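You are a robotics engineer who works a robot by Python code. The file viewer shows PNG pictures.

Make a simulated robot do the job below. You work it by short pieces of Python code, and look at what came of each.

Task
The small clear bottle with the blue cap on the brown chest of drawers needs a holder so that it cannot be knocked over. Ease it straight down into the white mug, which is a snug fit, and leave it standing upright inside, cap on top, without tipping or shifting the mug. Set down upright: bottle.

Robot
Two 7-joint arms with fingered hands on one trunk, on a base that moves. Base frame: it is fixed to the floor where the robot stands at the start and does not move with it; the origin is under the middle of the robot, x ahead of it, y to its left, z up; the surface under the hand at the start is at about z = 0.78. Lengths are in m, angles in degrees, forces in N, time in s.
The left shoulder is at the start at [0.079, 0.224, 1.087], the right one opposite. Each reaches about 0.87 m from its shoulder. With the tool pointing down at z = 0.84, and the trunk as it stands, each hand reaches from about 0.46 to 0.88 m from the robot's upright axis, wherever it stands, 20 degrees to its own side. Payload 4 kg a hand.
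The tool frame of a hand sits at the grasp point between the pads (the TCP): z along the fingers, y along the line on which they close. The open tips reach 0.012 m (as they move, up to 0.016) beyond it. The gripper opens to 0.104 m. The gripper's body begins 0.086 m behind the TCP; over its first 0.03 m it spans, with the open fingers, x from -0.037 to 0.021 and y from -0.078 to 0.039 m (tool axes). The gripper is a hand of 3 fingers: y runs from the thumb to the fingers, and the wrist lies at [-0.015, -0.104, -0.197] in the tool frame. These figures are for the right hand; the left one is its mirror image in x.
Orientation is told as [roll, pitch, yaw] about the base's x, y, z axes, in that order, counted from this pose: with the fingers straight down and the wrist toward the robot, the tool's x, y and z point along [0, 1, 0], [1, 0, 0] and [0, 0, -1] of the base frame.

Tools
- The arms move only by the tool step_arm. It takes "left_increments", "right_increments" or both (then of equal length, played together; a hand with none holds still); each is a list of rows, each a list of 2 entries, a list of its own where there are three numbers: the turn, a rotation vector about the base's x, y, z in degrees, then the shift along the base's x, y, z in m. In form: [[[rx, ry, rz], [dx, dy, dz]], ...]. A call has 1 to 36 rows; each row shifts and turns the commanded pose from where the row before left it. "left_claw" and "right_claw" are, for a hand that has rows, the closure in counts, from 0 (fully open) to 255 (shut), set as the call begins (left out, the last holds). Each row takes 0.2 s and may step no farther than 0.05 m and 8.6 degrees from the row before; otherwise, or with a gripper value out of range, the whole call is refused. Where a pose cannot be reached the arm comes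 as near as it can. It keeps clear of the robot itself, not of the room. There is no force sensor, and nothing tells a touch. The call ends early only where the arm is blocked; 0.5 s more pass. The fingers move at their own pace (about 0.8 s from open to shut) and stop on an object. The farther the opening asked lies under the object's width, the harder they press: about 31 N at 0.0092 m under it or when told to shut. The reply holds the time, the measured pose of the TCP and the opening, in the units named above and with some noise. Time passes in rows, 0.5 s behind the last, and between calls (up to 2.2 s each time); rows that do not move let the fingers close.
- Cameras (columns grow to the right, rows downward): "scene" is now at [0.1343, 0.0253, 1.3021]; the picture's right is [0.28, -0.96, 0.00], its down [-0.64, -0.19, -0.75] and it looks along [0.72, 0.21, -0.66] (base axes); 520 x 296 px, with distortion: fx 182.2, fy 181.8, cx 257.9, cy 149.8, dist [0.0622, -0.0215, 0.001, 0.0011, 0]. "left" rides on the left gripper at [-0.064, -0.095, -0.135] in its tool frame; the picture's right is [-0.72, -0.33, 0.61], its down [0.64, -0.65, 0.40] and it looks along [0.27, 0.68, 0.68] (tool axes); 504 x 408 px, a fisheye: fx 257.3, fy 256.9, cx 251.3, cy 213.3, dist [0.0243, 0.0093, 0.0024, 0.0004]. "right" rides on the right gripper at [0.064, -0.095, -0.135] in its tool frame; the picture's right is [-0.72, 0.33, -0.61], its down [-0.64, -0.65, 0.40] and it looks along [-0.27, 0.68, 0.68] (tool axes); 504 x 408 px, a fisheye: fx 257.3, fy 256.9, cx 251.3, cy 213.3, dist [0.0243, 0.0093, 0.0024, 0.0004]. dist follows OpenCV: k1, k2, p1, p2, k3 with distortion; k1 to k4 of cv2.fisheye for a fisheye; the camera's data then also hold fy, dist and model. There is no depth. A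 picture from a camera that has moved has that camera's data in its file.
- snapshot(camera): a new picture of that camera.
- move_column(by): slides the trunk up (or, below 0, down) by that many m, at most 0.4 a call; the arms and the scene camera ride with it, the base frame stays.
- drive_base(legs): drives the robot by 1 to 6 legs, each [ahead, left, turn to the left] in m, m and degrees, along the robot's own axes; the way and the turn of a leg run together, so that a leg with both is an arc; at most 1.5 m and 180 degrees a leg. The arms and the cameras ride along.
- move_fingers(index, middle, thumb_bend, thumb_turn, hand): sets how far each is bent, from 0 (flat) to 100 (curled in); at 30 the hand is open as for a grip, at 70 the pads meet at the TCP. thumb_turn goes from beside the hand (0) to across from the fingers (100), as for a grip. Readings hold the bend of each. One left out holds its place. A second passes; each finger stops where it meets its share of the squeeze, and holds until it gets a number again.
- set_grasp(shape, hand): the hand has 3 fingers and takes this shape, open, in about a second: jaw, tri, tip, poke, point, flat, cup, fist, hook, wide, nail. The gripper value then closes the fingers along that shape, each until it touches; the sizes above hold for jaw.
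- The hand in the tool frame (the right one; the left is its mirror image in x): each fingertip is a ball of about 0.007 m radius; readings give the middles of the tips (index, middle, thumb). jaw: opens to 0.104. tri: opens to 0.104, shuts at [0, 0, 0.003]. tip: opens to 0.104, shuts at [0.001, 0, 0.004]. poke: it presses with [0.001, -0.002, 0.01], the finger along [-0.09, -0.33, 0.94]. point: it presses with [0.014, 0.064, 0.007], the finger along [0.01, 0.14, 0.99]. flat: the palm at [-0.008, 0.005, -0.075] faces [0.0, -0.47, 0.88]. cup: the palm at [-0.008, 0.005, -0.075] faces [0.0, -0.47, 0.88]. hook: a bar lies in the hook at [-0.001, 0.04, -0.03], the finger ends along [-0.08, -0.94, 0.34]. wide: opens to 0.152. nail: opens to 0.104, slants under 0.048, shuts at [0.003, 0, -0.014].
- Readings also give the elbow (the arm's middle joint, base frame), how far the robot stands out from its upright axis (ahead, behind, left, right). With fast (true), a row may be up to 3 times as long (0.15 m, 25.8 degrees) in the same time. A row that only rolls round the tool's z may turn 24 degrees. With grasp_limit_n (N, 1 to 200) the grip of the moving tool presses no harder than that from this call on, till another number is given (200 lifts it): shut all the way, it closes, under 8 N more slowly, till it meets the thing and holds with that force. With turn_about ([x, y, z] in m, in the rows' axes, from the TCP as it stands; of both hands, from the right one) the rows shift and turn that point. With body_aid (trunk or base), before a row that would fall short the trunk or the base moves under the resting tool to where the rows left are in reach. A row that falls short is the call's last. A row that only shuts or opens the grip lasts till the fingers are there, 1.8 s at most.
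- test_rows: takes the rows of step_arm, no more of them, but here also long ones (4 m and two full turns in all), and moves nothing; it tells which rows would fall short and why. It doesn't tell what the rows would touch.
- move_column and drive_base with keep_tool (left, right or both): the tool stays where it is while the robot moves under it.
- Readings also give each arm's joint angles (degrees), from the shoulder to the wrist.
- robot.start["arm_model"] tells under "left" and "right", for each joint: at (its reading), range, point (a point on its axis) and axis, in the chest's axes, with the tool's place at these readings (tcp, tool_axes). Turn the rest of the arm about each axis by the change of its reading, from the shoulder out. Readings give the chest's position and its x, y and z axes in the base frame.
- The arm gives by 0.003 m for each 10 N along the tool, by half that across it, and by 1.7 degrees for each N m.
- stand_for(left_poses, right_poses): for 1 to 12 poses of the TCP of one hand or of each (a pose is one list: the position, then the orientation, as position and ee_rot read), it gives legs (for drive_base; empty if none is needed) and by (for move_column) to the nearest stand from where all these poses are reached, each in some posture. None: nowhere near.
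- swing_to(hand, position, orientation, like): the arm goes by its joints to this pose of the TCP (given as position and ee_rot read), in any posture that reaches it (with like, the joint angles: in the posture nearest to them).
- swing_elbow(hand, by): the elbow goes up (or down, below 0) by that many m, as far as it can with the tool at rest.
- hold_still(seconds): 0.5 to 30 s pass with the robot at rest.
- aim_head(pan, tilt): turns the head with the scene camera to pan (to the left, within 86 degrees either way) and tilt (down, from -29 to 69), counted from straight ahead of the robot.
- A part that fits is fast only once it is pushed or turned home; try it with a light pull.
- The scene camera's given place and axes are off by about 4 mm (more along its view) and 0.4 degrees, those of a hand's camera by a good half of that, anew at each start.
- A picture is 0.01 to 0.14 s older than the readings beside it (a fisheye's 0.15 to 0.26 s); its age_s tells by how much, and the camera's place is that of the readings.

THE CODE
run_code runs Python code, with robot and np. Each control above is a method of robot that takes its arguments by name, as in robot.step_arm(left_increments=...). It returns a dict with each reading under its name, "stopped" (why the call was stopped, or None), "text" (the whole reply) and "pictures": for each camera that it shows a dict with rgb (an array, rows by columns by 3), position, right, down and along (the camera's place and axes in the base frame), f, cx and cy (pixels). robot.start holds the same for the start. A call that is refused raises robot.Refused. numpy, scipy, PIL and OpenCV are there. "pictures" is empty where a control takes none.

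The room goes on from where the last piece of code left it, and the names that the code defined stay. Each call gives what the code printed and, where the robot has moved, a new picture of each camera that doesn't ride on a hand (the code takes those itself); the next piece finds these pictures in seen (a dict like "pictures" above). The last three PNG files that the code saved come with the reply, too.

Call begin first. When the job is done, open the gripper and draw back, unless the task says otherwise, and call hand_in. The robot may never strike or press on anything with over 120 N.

Request:
begin()

```text
The code runs in /workdir/runs/start0.
clock: 0.0
left_position: [0.4154, 0.2956, 1.0795]
left_ee_rot: [0.0, 0.1, 0.0]
left_opening: 0.1038
left_shape: jaw
left_bend: [30.0, 30.0, 30.0, 97.0]
left_fingertips: [[-0.0058, 0.0579, 0.0032], [0.0106, 0.0597, 0.0047], [-0.0004, -0.0597, 0.0023]]
left_joint angles: [24.2, 95.7, 15.5, 132.6, 93.1, -89.6, 50.5]
left_elbow: [0.1295, 0.535, 1.1434]
right_position: [0.5741, -0.1266, 1.0683]
right_ee_rot: [-0.1, 0.2, 0.0]
right_opening: 0.1035
right_shape: jaw
right_bend: [30.0, 30.0, 30.0, 97.0]
right_fingertips: [[0.0066, 0.0573, 0.0032], [-0.0105, 0.0599, 0.0039], [0.0004, -0.0595, 0.0008]]
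right_joint angles: [69.5, 44.7, -26.9, 108.9, 54.7, -112.0, 53.8]
right_elbow: [0.3682, -0.3723, 1.0642]
trunk travel left (down, up): [-0.5, 0.44]
robot x, y, heading: [-0.0007, -0.0002, 0.2]
stands out: [0.65, 0.305, 0.607, 0.45]
chest position: [0.0028, 0.0003, 1.0857]
chest axes: [[1.0, 0.0, -0.0022], [0.0, 1.0, -0.0009], [0.0022, 0.0009, 1.0]]
head pan, tilt: [16.5, 41.5]
at 0 s; pictures: scene
```

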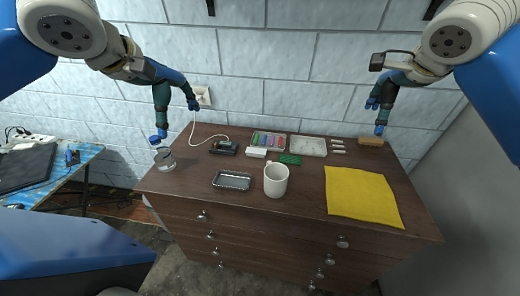

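```python
import numpy as np, cv2
from PIL import Image
print(robot.start.keys())
def save(p,name,scale=2,crop=None):
    im=p['rgb']
    if crop is not None:
        x0,y0,x1,y1=crop; im=im[y0:y1,x0:x1]
    im=cv2.resize(im,None,fx=scale,fy=scale,interpolation=cv2.INTER_CUBIC)
    Image.fromarray(im).save(name)
S=robot.snapshot(camera='scene'); print(S['text'])
ps=S['pictures']['scene']
print({k:v for k,v in ps.items() if k!='rgb'})
save(ps,'s.png',4,(110,90,460,270))
L=robot.snapshot(camera='left')['pictures']['left']; save(L,'l.png')
R=robot.snapshot(camera='right')['pictures']['right']; save(R,'r.png')
print({k:v for k,v in L.items() if k!='rgb'})
print(robot.start['arm_model'])
```

```text
dict_keys(['stopped', 'text', 'clock', 'left_position', 'left_ee_rot', 'left_opening', 'left_shape', 'left_bend', 'left_fingertips', 'left_joint angles', 'left_elbow', 'right_position', 'right_ee_rot', 'right_opening', 'right_shape', 'right_bend', 'right_fingertips', 'right_joint angles', 'right_elbow', 'trunk travel left (down, up)', 'robot x, y, heading', 'stands out', 'chest position', 'chest axes', 'head pan, tilt', 'pictures', 'arm_model'])
taken
{'position': array([0.1343, 0.0253, 1.3021]), 'right': array([ 2.844e-01, -9.587e-01,  2.000e-04]), 'down': array([-0.6366, -0.189 , -0.7477]), 'along': array([ 0.7169,  0.2125, -0.664 ]), 'f': 182.2, 'cx': 257.9, 'cy': 149.8, 'fy': 181.8, 'dist': array([ 0.0622, -0.0215,  0.001 ,  0.0011,  0.    ]), 'model': 'radial', 'age_s': 0.049}
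{'position': array([0.3219, 0.2316, 1.2154]), 'right': array([-0.3265, -0.7199, -0.6124]), 'down': array([-0.6541,  0.6398, -0.4035]), 'along': array([ 0.6823,  0.2689, -0.6797]), 'f': 257.3, 'cx': 251.3, 'cy': 213.3, 'fy': 256.9, 'dist': array([0.0243, 0.0093, 0.0024, 0.0004]), 'model': 'fisheye', 'age_s': 0.232}
{'left': {'at': [24.24, 95.75, 15.49, 132.63, 93.09, -89.61, 50.46], 'range': [[-66.0, 170.0], [-23.0, 147.0], [-147.0, 147.0], [2.0, 144.0], [-164.0, 164.0], [-115.0, 115.0], [-172.0, 172.0]], 'point': [[0.0676, 0.154, 0.0012], [0.0761, 0.2235, 0.003], [0.0838, 0.3185, 0.0143], [0.1251, 0.5361, 0.0594], [0.1949, 0.4761, 0.1134], [0.3062, 0.3083, 0.1958], [0.3395, 0.3083, 0.152]], 'axis': [[0.0007, -0.9551, -0.2964], [0.911, -0.1217, 0.3941], [-0.0812, -0.9897, -0.1179], [0.633, 0.0402, -0.7731], [-0.5115, 0.7714, -0.3786], [-0.6144, -0.6363, -0.4665], [-0.6042, -0.0007, 0.7968]], 'slides': [False, False, False, False, False, False, False], 'tcp': [0.4113, 0.2934, -0.0011], 'tool_axes': [[-0.0002, 1.0, 0.0008], [1.0, 0.0002, 0.003], [0.003, 0.0008, -1.0]]}, 'right': {'at': [69.51, 44.73, -26.88, 108.94, 54.69, -112.01, 53.8], 'range': [[-66.0, 170.0], [-23.0, 147.0], [-147.0, 147.0], [2.0, 144.0], [-164.0, 164.0], [-115.0, 115.0], [-172.0, 172.0]], 'point': [[0.0676, -0.156, 0.0009], [0.0869, -0.222, 0.0137], [0.1667, -0.2732, -0.0015], [0.368, -0.3744, -0.0187], [0.418, -0.3071, 0.0473], [0.4636, -0.1443, 0.1844], [0.4968, -0.1443, 0.1405]], 'axis': [[-0.0007, -0.9556, 0.2947], [-0.348, -0.276, -0.8959], [0.831, -0.5333, -0.1585], [-0.2298, -0.5885, 0.7752], [0.2096, 0.7479, 0.6299], [0.6428, -0.5908, 0.4876], [0.6046, 0.0004, -0.7965]], 'slides': [False, False, False, False, False, False, False], 'tcp': [0.5687, -0.1291, -0.0125], 'tool_axes': [[-0.0001, 1.0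, 0.0004], [1.0, 0.0001, 0.0035], [0.0035, 0.0004, -1.0]]}}
at 0 s; pictures: s.png, l.png, r.png
```

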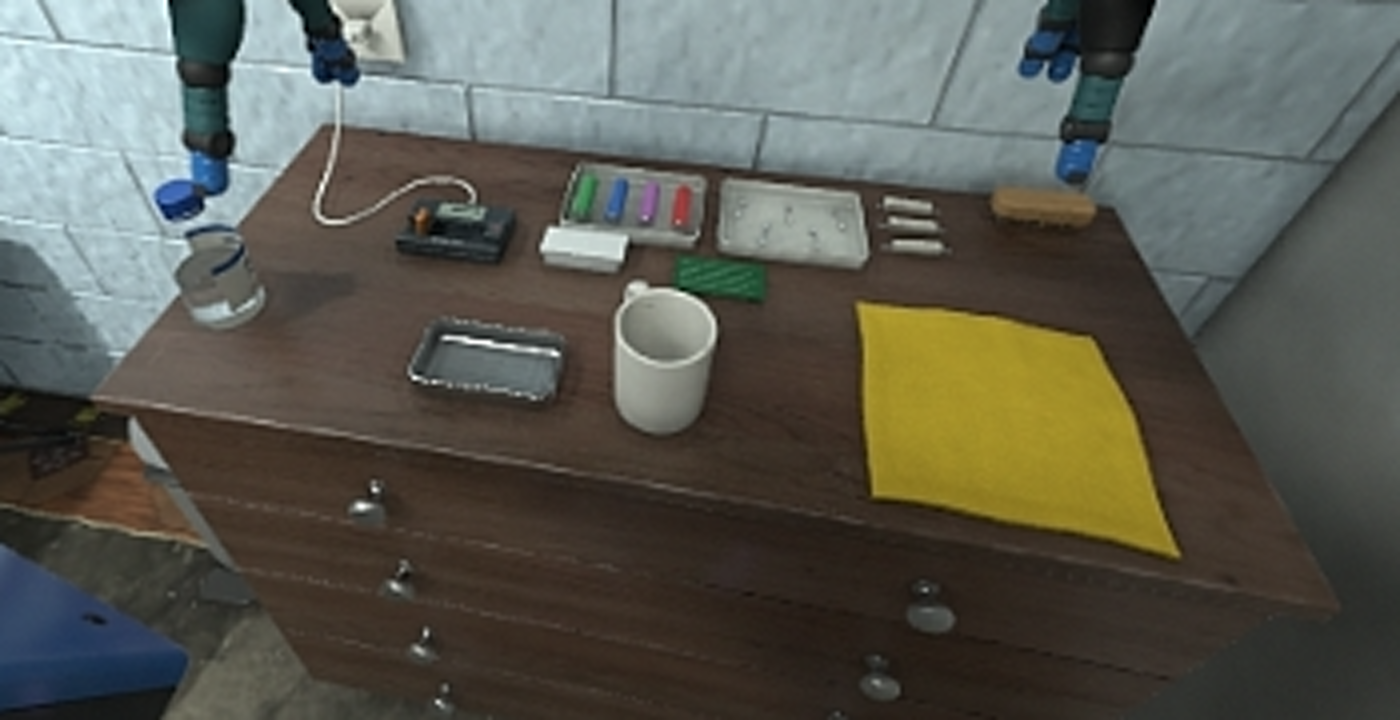

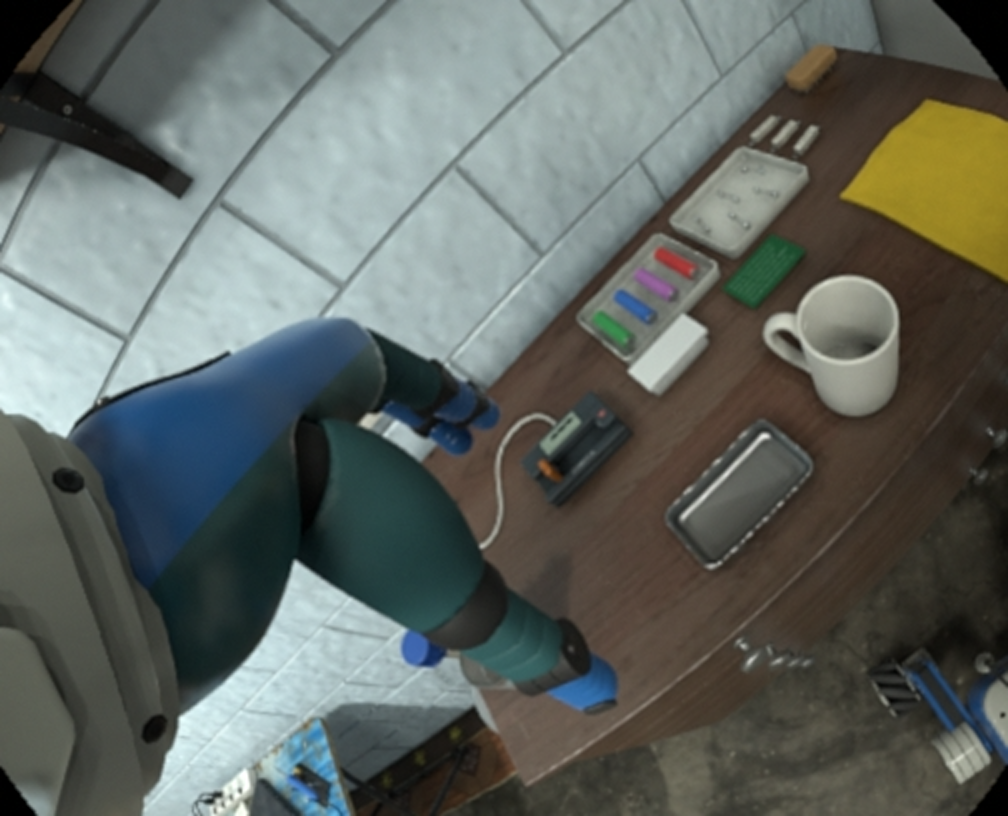

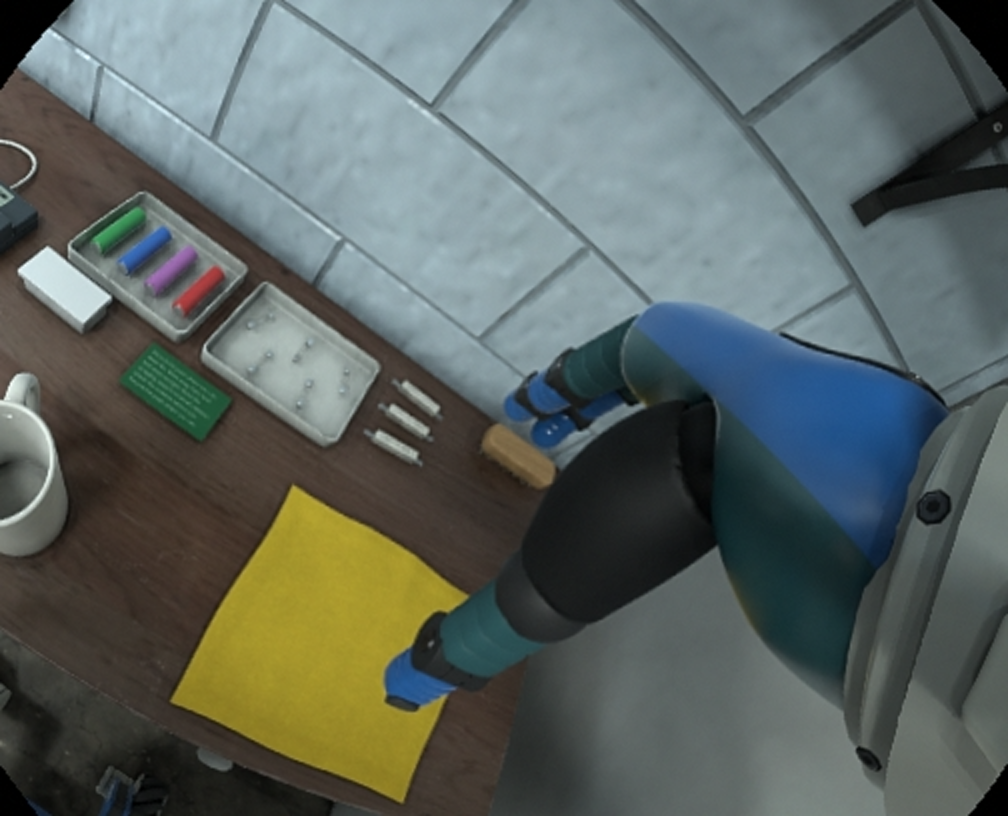

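```python
from scipy.spatial.transform import Rotation as Rot
def Kmat(p): return np.array([[p['f'],0,p['cx']],[0,p['fy'],p['cy']],[0,0,1.]])
def Rc(p):
    M=np.array([p['right'],p['down'],p['along']]).T
    u,s,vt=np.linalg.svd(M); return u@vt
def ray(p,uv):
    uv=np.array(uv,float).reshape(-1,1,2)
    if p['model']=='fisheye': n=cv2.fisheye.undistortPoints(uv,Kmat(p),np.array(p['dist'],float))
    else: n=cv2.undistortPoints(uv,Kmat(p),np.array(p['dist'],float))
    n=n.reshape(-1,2); d=np.c_[n,np.ones(len(n))]@Rc(p).T
    d/=np.linalg.norm(d,axis=1)[:,None]
    return d if len(d)>1 else d[0]
def proj(p,X):
    X=np.array(X,float).reshape(-1,3); c=(X-p['position'])@Rc(p)
    if p['model']=='fisheye':
        r=np.hypot(c[:,0],c[:,1])+1e-12; th=np.arctan2(r,c[:,2]); k=p['dist']
        td=th*(1+k[0]*th**2+k[1]*th**4+k[2]*th**6+k[3]*th**8)
        return np.c_[p['f']*td*c[:,0]/r+p['cx'],p['fy']*td*c[:,1]/r+p['cy']]
    uv,_=cv2.projectPoints(c,np.zeros(3),np.zeros(3),Kmat(p),np.array(p['dist'],float))
    return uv.reshape(-1,2)
def onz(p,uv,z):
    d=ray(p,uv); o=p['position']
    if d.ndim==1: return o+d*(z-o[2])/d[2]
    return o+d*((z-o[2])/d[:,2])[:,None]
def tri(obs):
    A=np.zeros((3,3));b=np.zeros(3)
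    for p,uv in obs:
        d=ray(p,uv);M=np.eye(3)-np.outer(d,d);A+=M;b+=M@p['position']
    X=np.linalg.solve(A,b)
    return X,[np.round(proj(p,X)[0]-uv,1) for p,uv in obs]
def sc(u,v,scale,crop): return np.array([(u+.5)/scale-.5+crop[0],(v+.5)/scale-.5+crop[1]])
c=(110,90)
print('cap',tri([(ps,sc(178,194,4,c)),(L,sc(420,648,2,(0,0)))]))
print('mug rim',tri([(ps,sc(666,323,4,c)),(L,sc(848,318,2,(0,0)))]))
print('corner FL',tri([(ps,sc(93,400,4,c)),(L,sc(527,784,2,(0,0)))]))
print('cloth corner',tri([(ps,sc(858,303,4,c)),(L,sc(841,197,2,(0,0))),(R,sc(293,485,2,(0,0)))]))
print('cloth corner',tri([(ps,sc(873,497,4,c)),(R,sc(172,702,2,(0,0)))]))
for n,uv in dict(bottle=(228,300),mug=(660,400),FL=(93,400),FR=(1338,607),BL=(322,126),BR=(1112,207)).items():
    print(n,onz(ps,sc(*uv,4,c),0.78))
save(ps,'s.png',10,(135,120,195,185))
```

```text
cap (array([0.4805304 , 0.47331504, 0.94352784]), [array([-1.6, -0. ]), array([ 1.6, -2.4])])
mug rim (array([0.51395506, 0.08115197, 0.8749527 ]), [array([-0.7,  1. ]), array([-0.7, -2.5])])
corner FL (array([0.37619691, 0.53571093, 0.78965967]), [array([-1.1,  0. ]), array([ 1. , -1.2])])
cloth corner (array([ 0.67750277, -0.07823381,  0.781983  ]), [array([-0.8,  0.6]), array([ 0.3, -1.1]), array([ 0.7, -0.5])])
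cloth corner (array([ 0.46969675, -0.09503614,  0.78905331]), [array([0.3, 0.1]), array([-0.4, -0.4])])
bottle [0.51293313 0.50950934 0.78      ]
mug [0.51557732 0.0781315  0.78      ]
FL [0.38177736 0.54179822 0.78      ]
FR [ 0.48578917 -0.38984914  0.78      ]
BL [0.81346797 0.59409872 0.78      ]
BR [ 0.91610313 -0.34227907  0.78      ]
at 0 s; pictures: s.png
```

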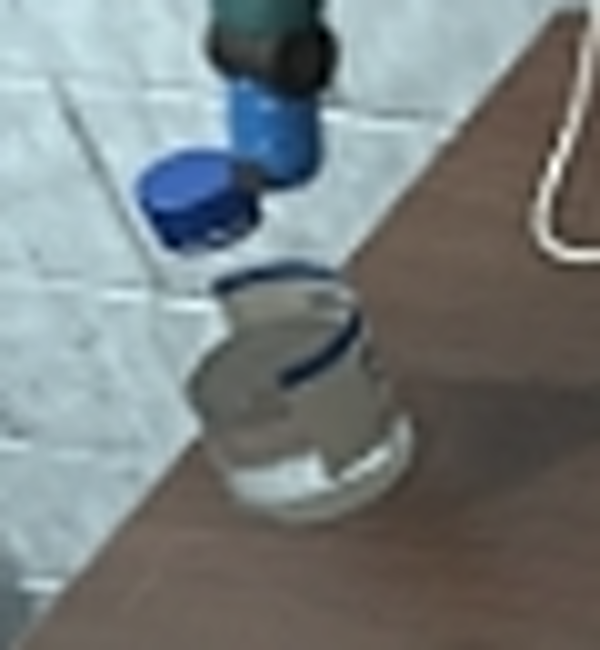

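```python
R0=np.array([[0,1,0],[1,0,0],[0,0,-1.]]).T
def Rtool(rpy): return Rot.from_euler('xyz',rpy,degrees=True).as_matrix()@R0
st=dict(robot.start)
def upd(r):
    global st
    for k,v in r.items():
        if k not in('pictures',): st[k]=v
    return r
def rows_to(hand,pos,rpy=None,step=0.03,astep=6,p0=None,r0=None):
    p0=np.array(st[hand+'_position'] if p0 is None else p0); r0=st[hand+'_ee_rot'] if r0 is None else r0
    d=np.array(pos)-p0
    rv=np.zeros(3) if rpy is None else Rot.from_matrix(Rtool(rpy)@Rtool(r0).T).as_rotvec(degrees=True)
    n=int(max(1,np.ceil(np.linalg.norm(d)/step),np.ceil(np.linalg.norm(rv)/astep)))
    return [[list(map(float,rv/n)),list(map(float,d/n))] for i in range(n)]
def show(hand):
    print(hand,st[hand+'_position'],st[hand+'_ee_rot'],'open',st[hand+'_opening'],'J',st[hand+'_joint angles'],'elb',st[hand+'_elbow'],'stopped',st['stopped'])
def move(hand,pos,rpy=None,step=0.03,astep=6,**kw):
    rows=rows_to(hand,pos,rpy,step,astep)
    for i in range(0,len(rows),36):
        r=upd(robot.step_arm(**{hand+'_increments':rows[i:i+36]},**kw))
        if r['stopped']: print(r['text']);break
    show(hand); return r
def test(hand,pos,rpy=None):
    rows=rows_to(hand,pos,rpy,0.05,8)
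    print(robot.test_rows(**{hand+'_increments':rows})['text'])
views=[]
def snap(cam,name=None,scale=2,crop=None):
    p=robot.snapshot(camera=cam)['pictures'][cam]; p=dict(p); p['cam']=cam
    if cam!='scene':
        p['tcp']=np.array(st[cam+'_position']);p['rpy']=np.array(st[cam+'_ee_rot'])
    views.append(p)
    if name: save(p,name,scale,crop)
    print('view',len(views)-1,cam,p['position'])
    return p
for p,cn in((ps,'scene'),(L,'left'),(R,'right')):
    p=dict(p);p['cam']=cn;views.append(p)
test('left',[0.42,0.52,1.08],[0,0,0])
test('left',[0.36,0.55,1.02],[0,0,0])
test('left',[0.49,0.49,0.94],[0,0,0])
test('left',[0.515,0.08,1.06],[0,0,0])
test('left',[0.515,0.08,0.94],[0,0,0])
```

```text
every row is in reach
left fingertips at the last pose, as now bent (base frame): [[0.477, 0.513, 1.079], [0.478, 0.53, 1.078], [0.36, 0.519, 1.08]]
every row is in reach
left fingertips at the last pose, as now bent (base frame): [[0.418, 0.543, 1.019], [0.419, 0.56, 1.018], [0.301, 0.549, 1.02]]
every row is in reach
left fingertips at the last pose, as now bent (base frame): [[0.547, 0.483, 0.939], [0.548, 0.5, 0.938], [0.43, 0.489, 0.94]]
every row is in reach
left fingertips at the last pose, as now bent (base frame): [[0.572, 0.073, 1.059], [0.573, 0.09, 1.058], [0.455, 0.079, 1.06]]
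every row is in reach
left fingertips at the last pose, as now bent (base frame): [[0.572, 0.073, 0.939], [0.573, 0.09, 0.938], [0.455, 0.079, 0.94]]
at 0 s; pictures: scene
```

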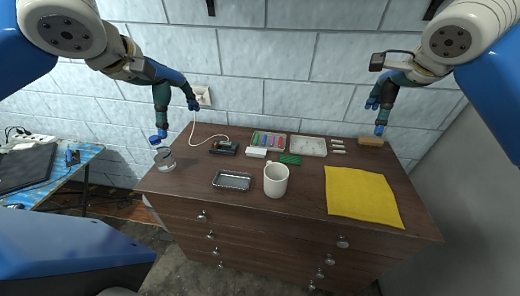

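```python
move('left',[0.45,0.56,1.06],[0,0,0])
robot.hold_still(seconds=0.5)
p=snap('left','l.png')
upd(robot.aim_head(pan=35,tilt=41))
q=snap('scene','s.png',3)
```

```text
left [0.4519, 0.5607, 1.0615] [0.0, 0.1, 0.0] open 0.1038 J [6.3, 78.9, 37.5, 94.8, 79.9, -96.8, -0.6] elb [0.1122, 0.5383, 1.045] stopped None
view 3 left [0.3578 0.4969 1.1969]
view 4 scene [0.1227 0.0508 1.3027]
at 5 s; pictures: scene, l.png, s.png
```

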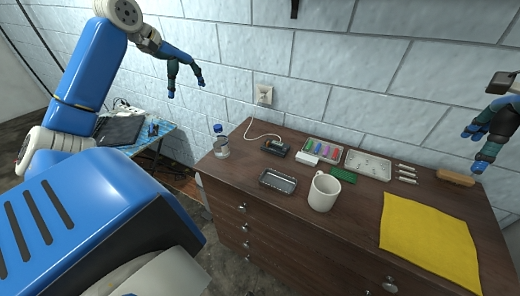

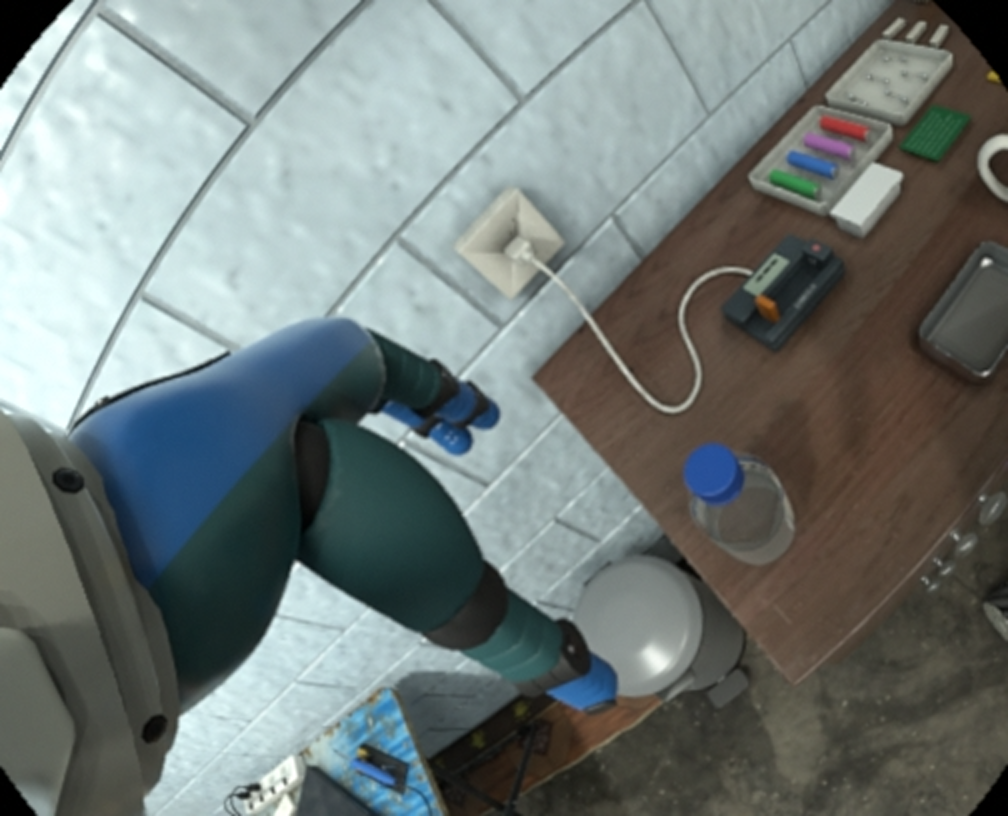

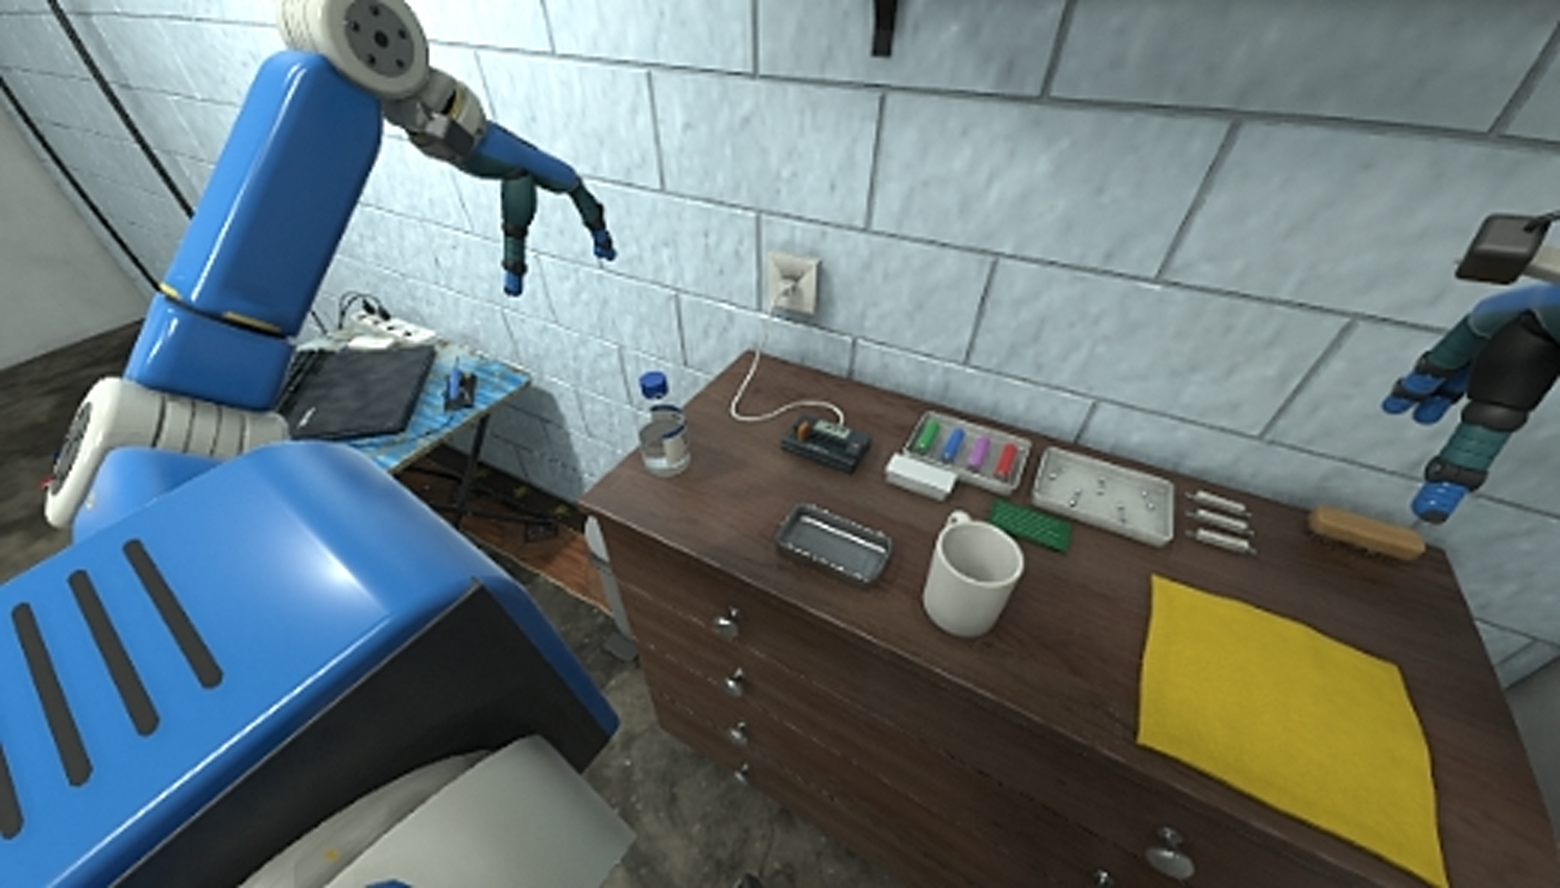

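```python
test('left',[0.42,0.62,0.96],[0,-25,0])
move('left',[0.43,0.62,1.04],[0,-15,0])
move('left',[0.43,0.62,0.95],[0,-25,0])
robot.hold_still(seconds=0.5)
p=snap('left','l.png')
move('left',[0.45,0.60,1.05],[0,-10,0])
move('left',[0.53,0.50,1.04],[0,0,25])
robot.hold_still(seconds=0.5)
p=snap('left','l2.png')
```

```text
every row is in reach
left fingertips at the last pose, as now bent (base frame): [[0.471, 0.612, 0.982], [0.473, 0.629, 0.981], [0.365, 0.618, 0.933]]
left [0.4304, 0.6176, 1.0404] [-0.4, -15.0, 0.1] open 0.1038 J [-1.4, 65.1, 54.2, 96.3, 75.9, -89.9, -14.0] elb [0.0851, 0.5252, 0.9695] stopped None
left [0.427, 0.6207, 0.95] [0.5, -25.1, -0.4] open 0.1038 J [-6.5, 46.8, 56.5, 102.8, 72.9, -77.6, -25.5] elb [0.0522, 0.476, 0.8837] stopped None
view 5 left [0.2854 0.5553 1.0319]
left [0.451, 0.6005, 1.0494] [-0.2, -10.0, 0.4] open 0.1038 J [3.1, 70.1, 46.7, 94.5, 75.2, -91.7, -9.0] elb [0.0987, 0.5343, 0.9977] stopped None
left [0.5282, 0.4976, 1.0381] [0.2, 0.1, 24.9] open 0.1038 J [24.9, 79.9, 9.2, 102.4, 63.1, -95.7, 36.6] elb [0.1619, 0.535, 1.0633] stopped None
view 6 left [0.4698 0.3993 1.1755]
at 11 s; pictures: scene, l.png, l2.png
```

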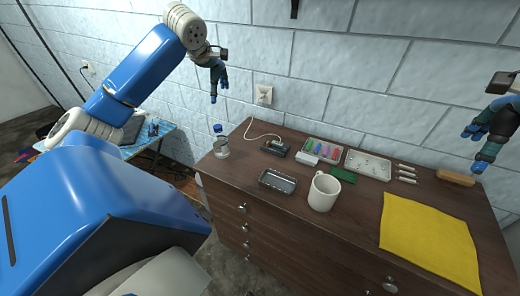

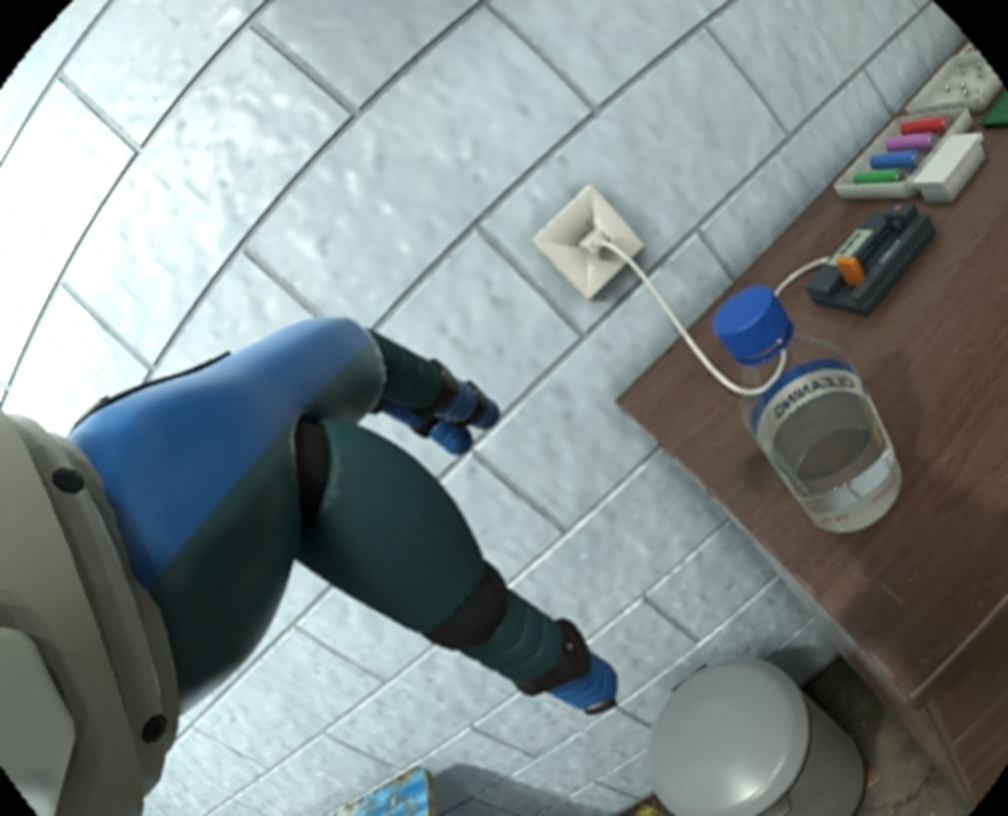

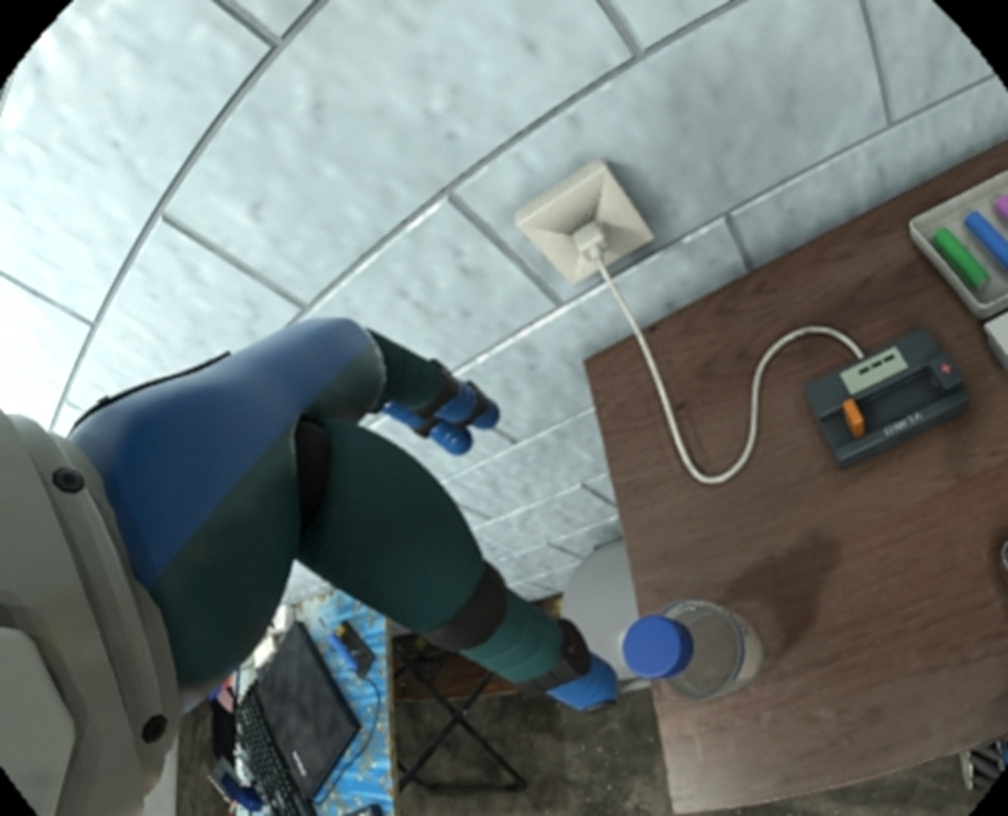

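```python
z=(0,0)
V=views
print('cap top',tri([(V[3],sc(711,471,2,z)),(V[5],sc(744,311,2,z)),(V[6],sc(653,646,2,z))]))
print('cap top all',tri([(V[3],sc(711,471,2,z)),(V[5],sc(744,311,2,z)),(V[6],sc(653,646,2,z)),(V[4],sc(653,379,3,z))]))
print('BL',tri([(V[3],sc(532,378,2,z)),(V[5],sc(616,401,2,z)),(V[6],sc(584,361,2,z))]))
print('FL',tri([(V[3],sc(796,683,2,z)),(V[5],sc(909,702,2,z)),(V[6],sc(674,812,2,z)),(V[1],sc(527,784,2,z))]))
save(V[5],'a.png',7,(340,130,470,280))
save(V[3],'b.png',8,(325,205,415,295))
save(V[6],'c.png',8,(300,280,400,370))
```

```text
cap top (array([0.49502754, 0.50148045, 0.92083478]), [array([-0.1, -0.8]), array([0.2, 0.5]), array([-0.3,  0.6])])
cap top all (array([0.49695942, 0.50066145, 0.92148574]), [array([-0.6, -2.6]), array([-0.5, -1. ]), array([ 0.1, -1.4]), array([-1.1,  0.9])])
BL (array([0.80810206, 0.59917679, 0.77853918]), [array([-0.2, -0.3]), array([-0.1,  0.1]), array([0.3, 0.3])])
FL (array([0.37613462, 0.5480845 , 0.77597509]), [array([-1.3,  0.8]), array([ 1.1, -1.3]), array([0.3, 0.1]), array([0.3, 0. ])])
at 11 s; pictures: a.png, b.png, c.png
```

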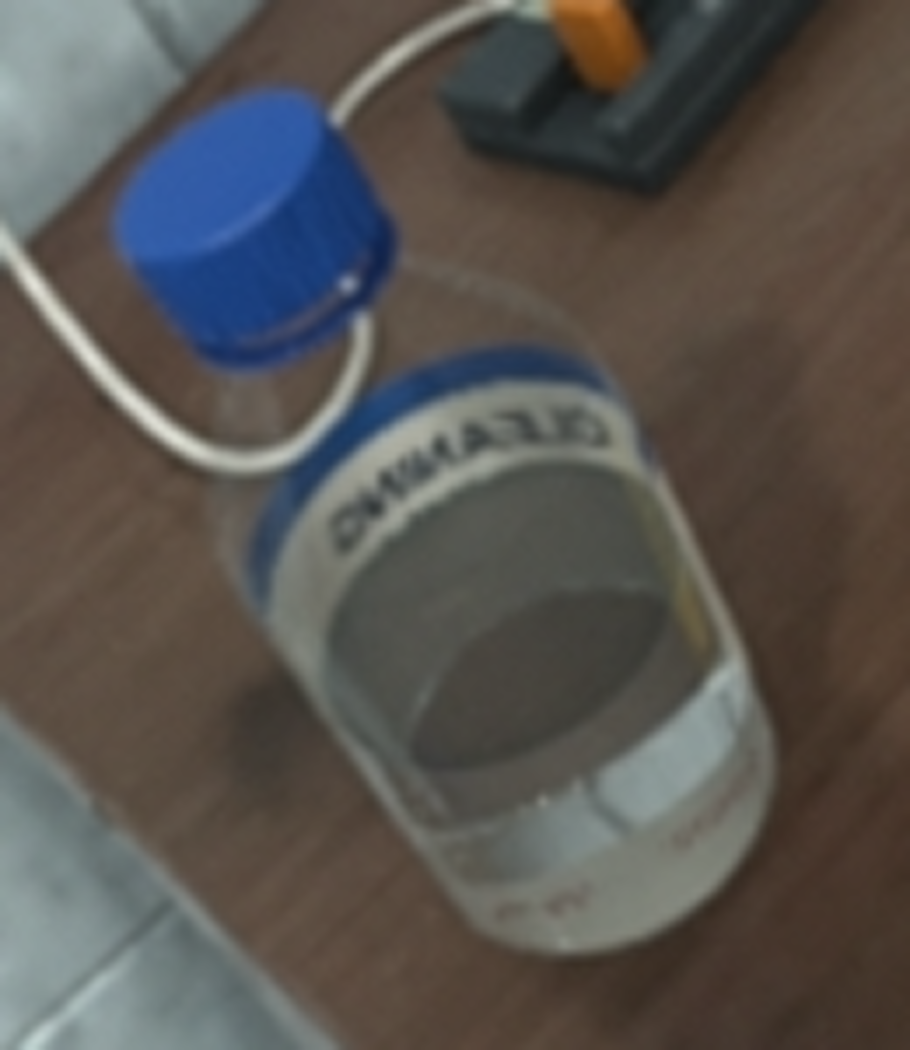

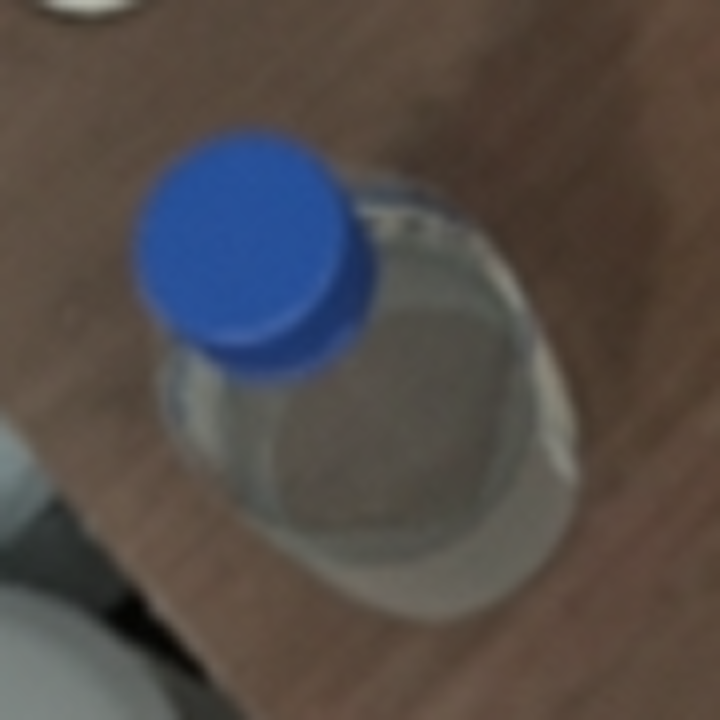

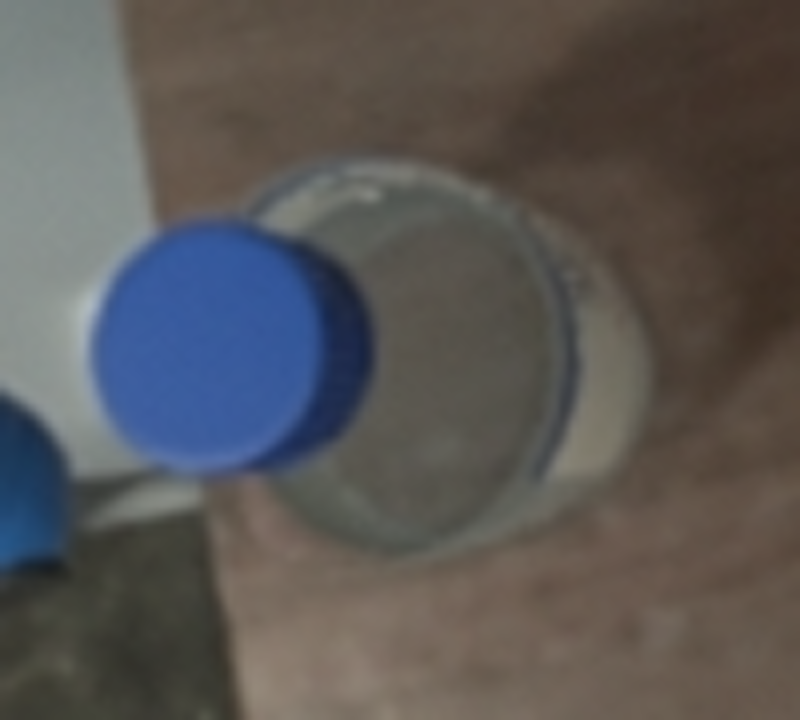

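```python
def circ(c,r,axis=(0,0,1),n=90):
    a=np.array(axis,float);a/=np.linalg.norm(a);u=np.cross(a,[0,1,0]);u/=np.linalg.norm(u);v=np.cross(a,u)
    t=np.linspace(0,2*np.pi,n,endpoint=False)
    return np.array(c)+r*(np.outer(np.cos(t),u)+np.outer(np.sin(t),v))
def over(p,curves,name=None,scale=7,crop=None,cols=None,gain=1.0):
    if crop is None:
        uv=np.vstack([proj(p,c) for c in curves]);H,W=p['rgb'].shape[:2]
        crop=(max(0,int(uv[:,0].min()-12)),max(0,int(uv[:,1].min()-12)),min(W,int(uv[:,0].max()+12)),min(H,int(uv[:,1].max()+12)))
    x0,y0,x1,y1=crop
    im=cv2.resize(p['rgb'][y0:y1,x0:x1],None,fx=scale,fy=scale,interpolation=cv2.INTER_CUBIC)
    im=np.clip(im.astype(float)*gain,0,255).astype(np.uint8)
    cols=cols or [(255,0,0),(0,255,0),(255,255,0),(255,0,255),(0,255,255),(255,128,0)]
    for i,c in enumerate(curves):
        uv=(proj(p,c)-[x0,y0]+.5)*scale-.5
        for u in uv: cv2.circle(im,(int(round(u[0])),int(round(u[1]))),1,cols[i%len(cols)],-1)
    if name: Image.fromarray(im).save(name)
    return im,crop
def hcat(ims,name):
    H=max(i.shape[0] for i in ims)
    Image.fromarray(np.hstack([np.pad(i,((0,H-i.shape[0]),(0,6),(0,0))) for i in ims])).save(name)
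bx,by=0.495,0.5012
cv=[circ((bx,by,0.921),0.0155),circ((bx,by,0.904),0.0155),circ((bx,by,0.782),0.031),circ((bx,by,0.862),0.031)]
hcat([over(V[i],cv,scale=6,gain=1.4)[0] for i in (5,3,6)],'a.png')
```

```text
at 11 s; pictures: a.png
```

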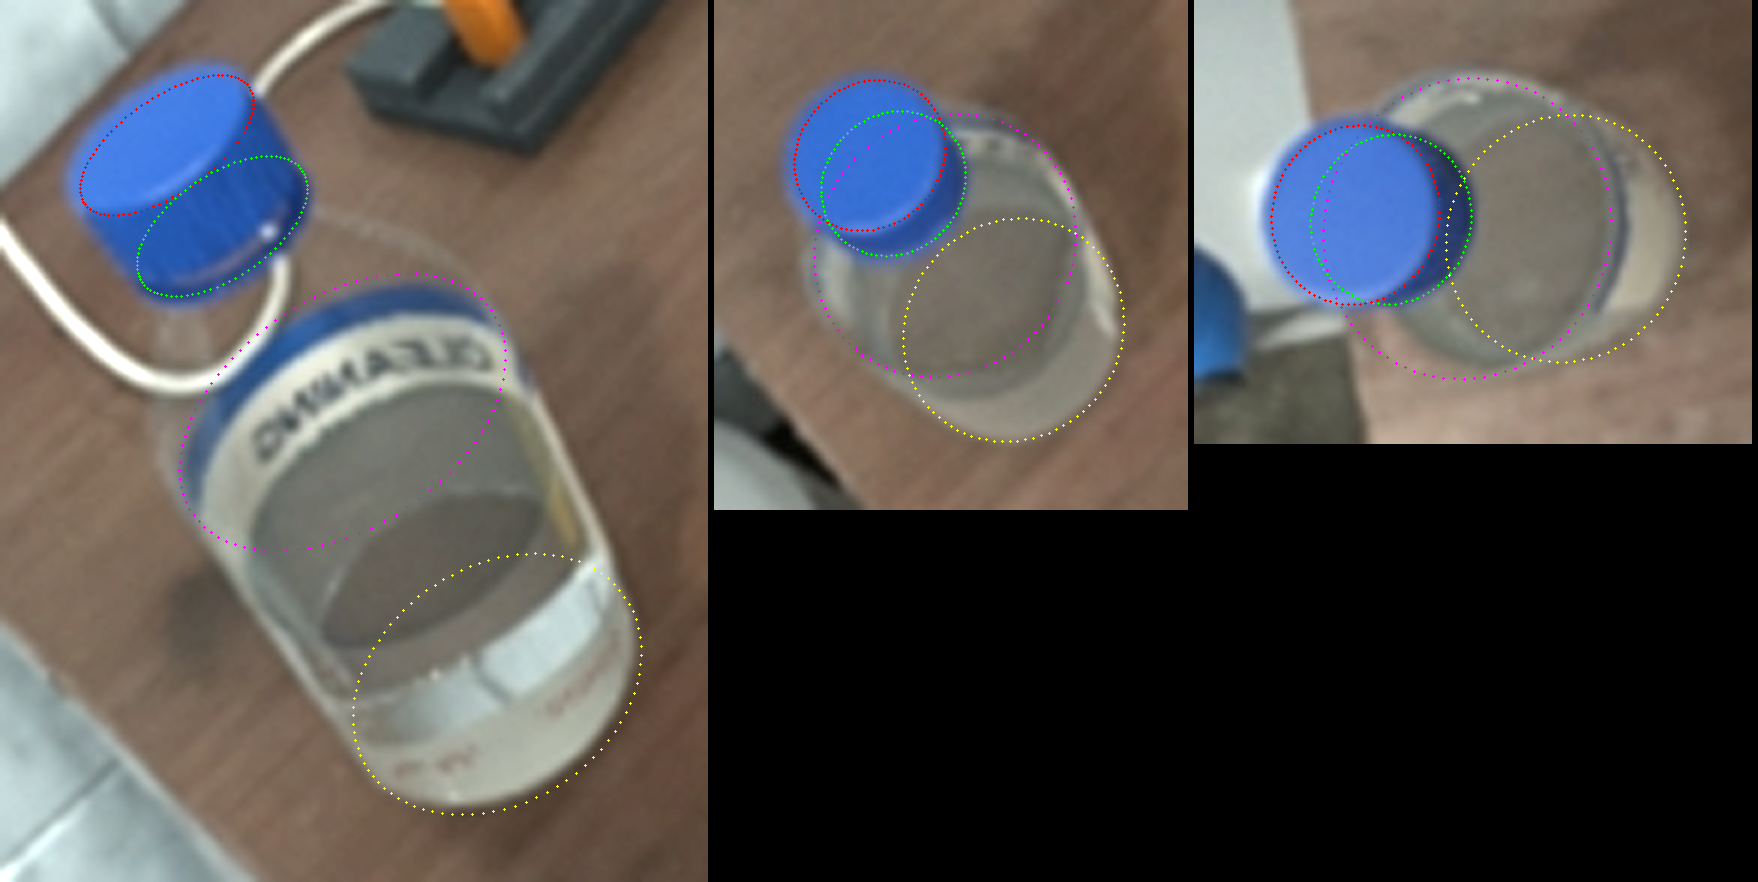

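```python
upd(robot.aim_head(pan=-45,tilt=40))
q=snap('scene','s.png',3)
upd(robot.aim_head(pan=-20,tilt=0))
q2=snap('scene','s2.png',2)
upd(robot.aim_head(pan=8,tilt=48))
```

```text
view 7 scene [ 0.1141 -0.0592  1.3046]
view 8 scene [ 0.1391 -0.0297  1.3688]
at 16 s; pictures: scene, s.png, s2.png
```

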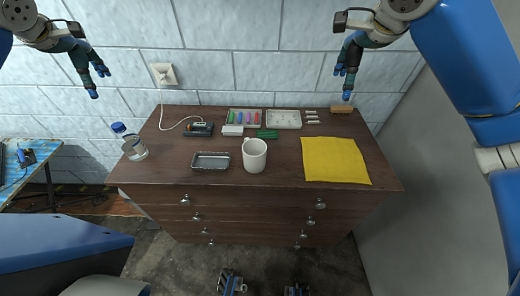

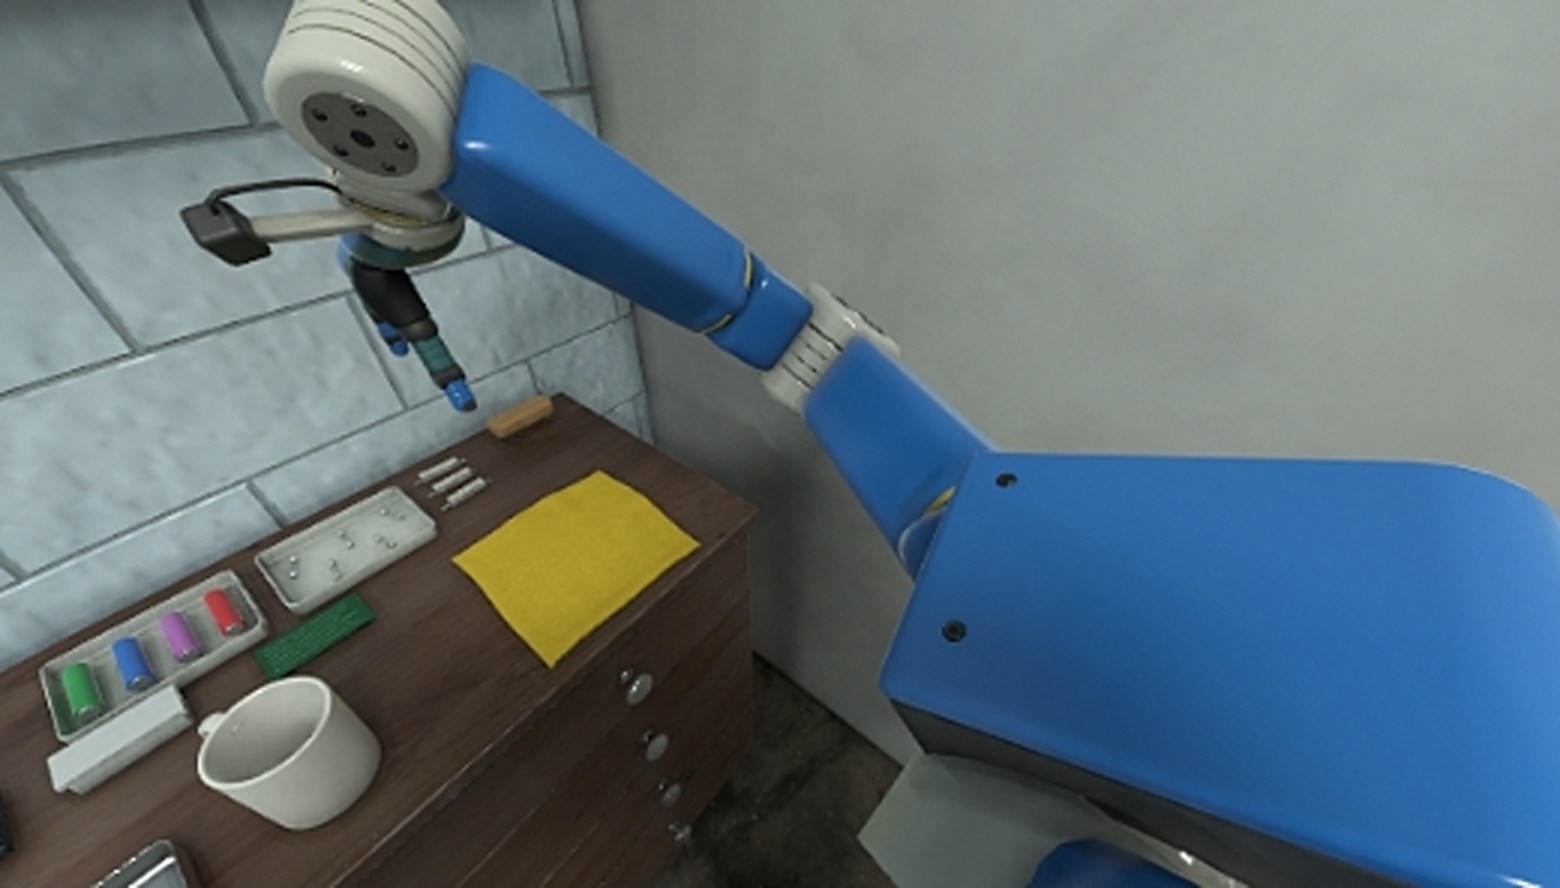

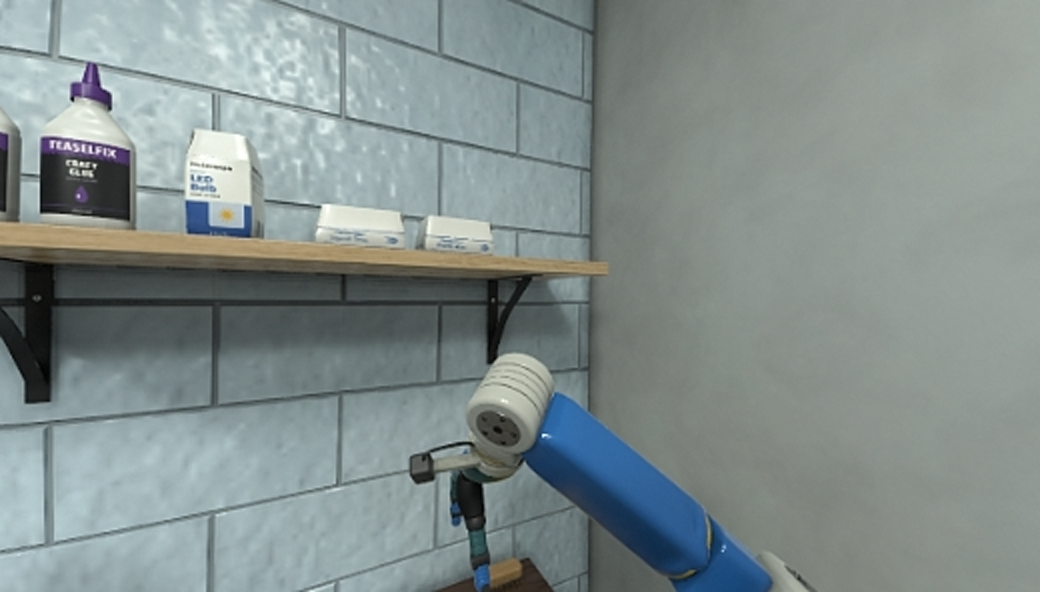

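```python
print(onz(V[7],sc(760,655,3,z),0),onz(V[7],sc(898,762,3,z),0))
s=seen['scene']
print(onz(s,(352,232),0),onz(s,(371,290),0))
test('right',[0.55,-0.20,1.03],[0,0,30])
print(robot.test_rows(right_increments=rows_to('right',[0.55,-0.20,1.03],[0,0,30]))['text'])
move('left',[0.50,0.30,1.04],[0,0,0])
move('left',[0.50,0.20,0.99],[0,0,0])
robot.hold_still(seconds=0.5)
p=snap('left','l.png')
```

```text
[ 0.66342164 -0.55949137  0.        ] [ 0.27287357 -0.60252925  0.        ]
[ 0.63860768 -0.55106438  0.        ] [ 3.39772793e-01 -5.87421237e-01  2.22044605e-16]
every row is in reach
right fingertips at the last pose, as now bent (base frame): [[0.596, -0.168, 1.029], [0.605, -0.182, 1.028], [0.498, -0.232, 1.029]]
every row is in reach
right fingertips at the last pose, as now bent (base frame): [[0.596, -0.168, 1.029], [0.606, -0.182, 1.028], [0.498, -0.231, 1.029]]
left [0.5001, 0.302, 1.0392] [0.0, 0.0, 0.3] open 0.1038 J [39.6, 75.5, -4.1, 123.5, 73.1, -97.7, 44.3] elb [0.2133, 0.5162, 1.0619] stopped None
left [0.5011, 0.2004, 0.9933] [-0.1, 0.0, -0.1] open 0.1038 J [52.5, 66.1, -24.6, 130.0, 64.1, -99.8, 60.6] elb [0.2792, 0.4796, 1.0495] stopped None
view 9 left [0.4069 0.1361 1.128 ]
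at 21 s; pictures: scene, l.png
```

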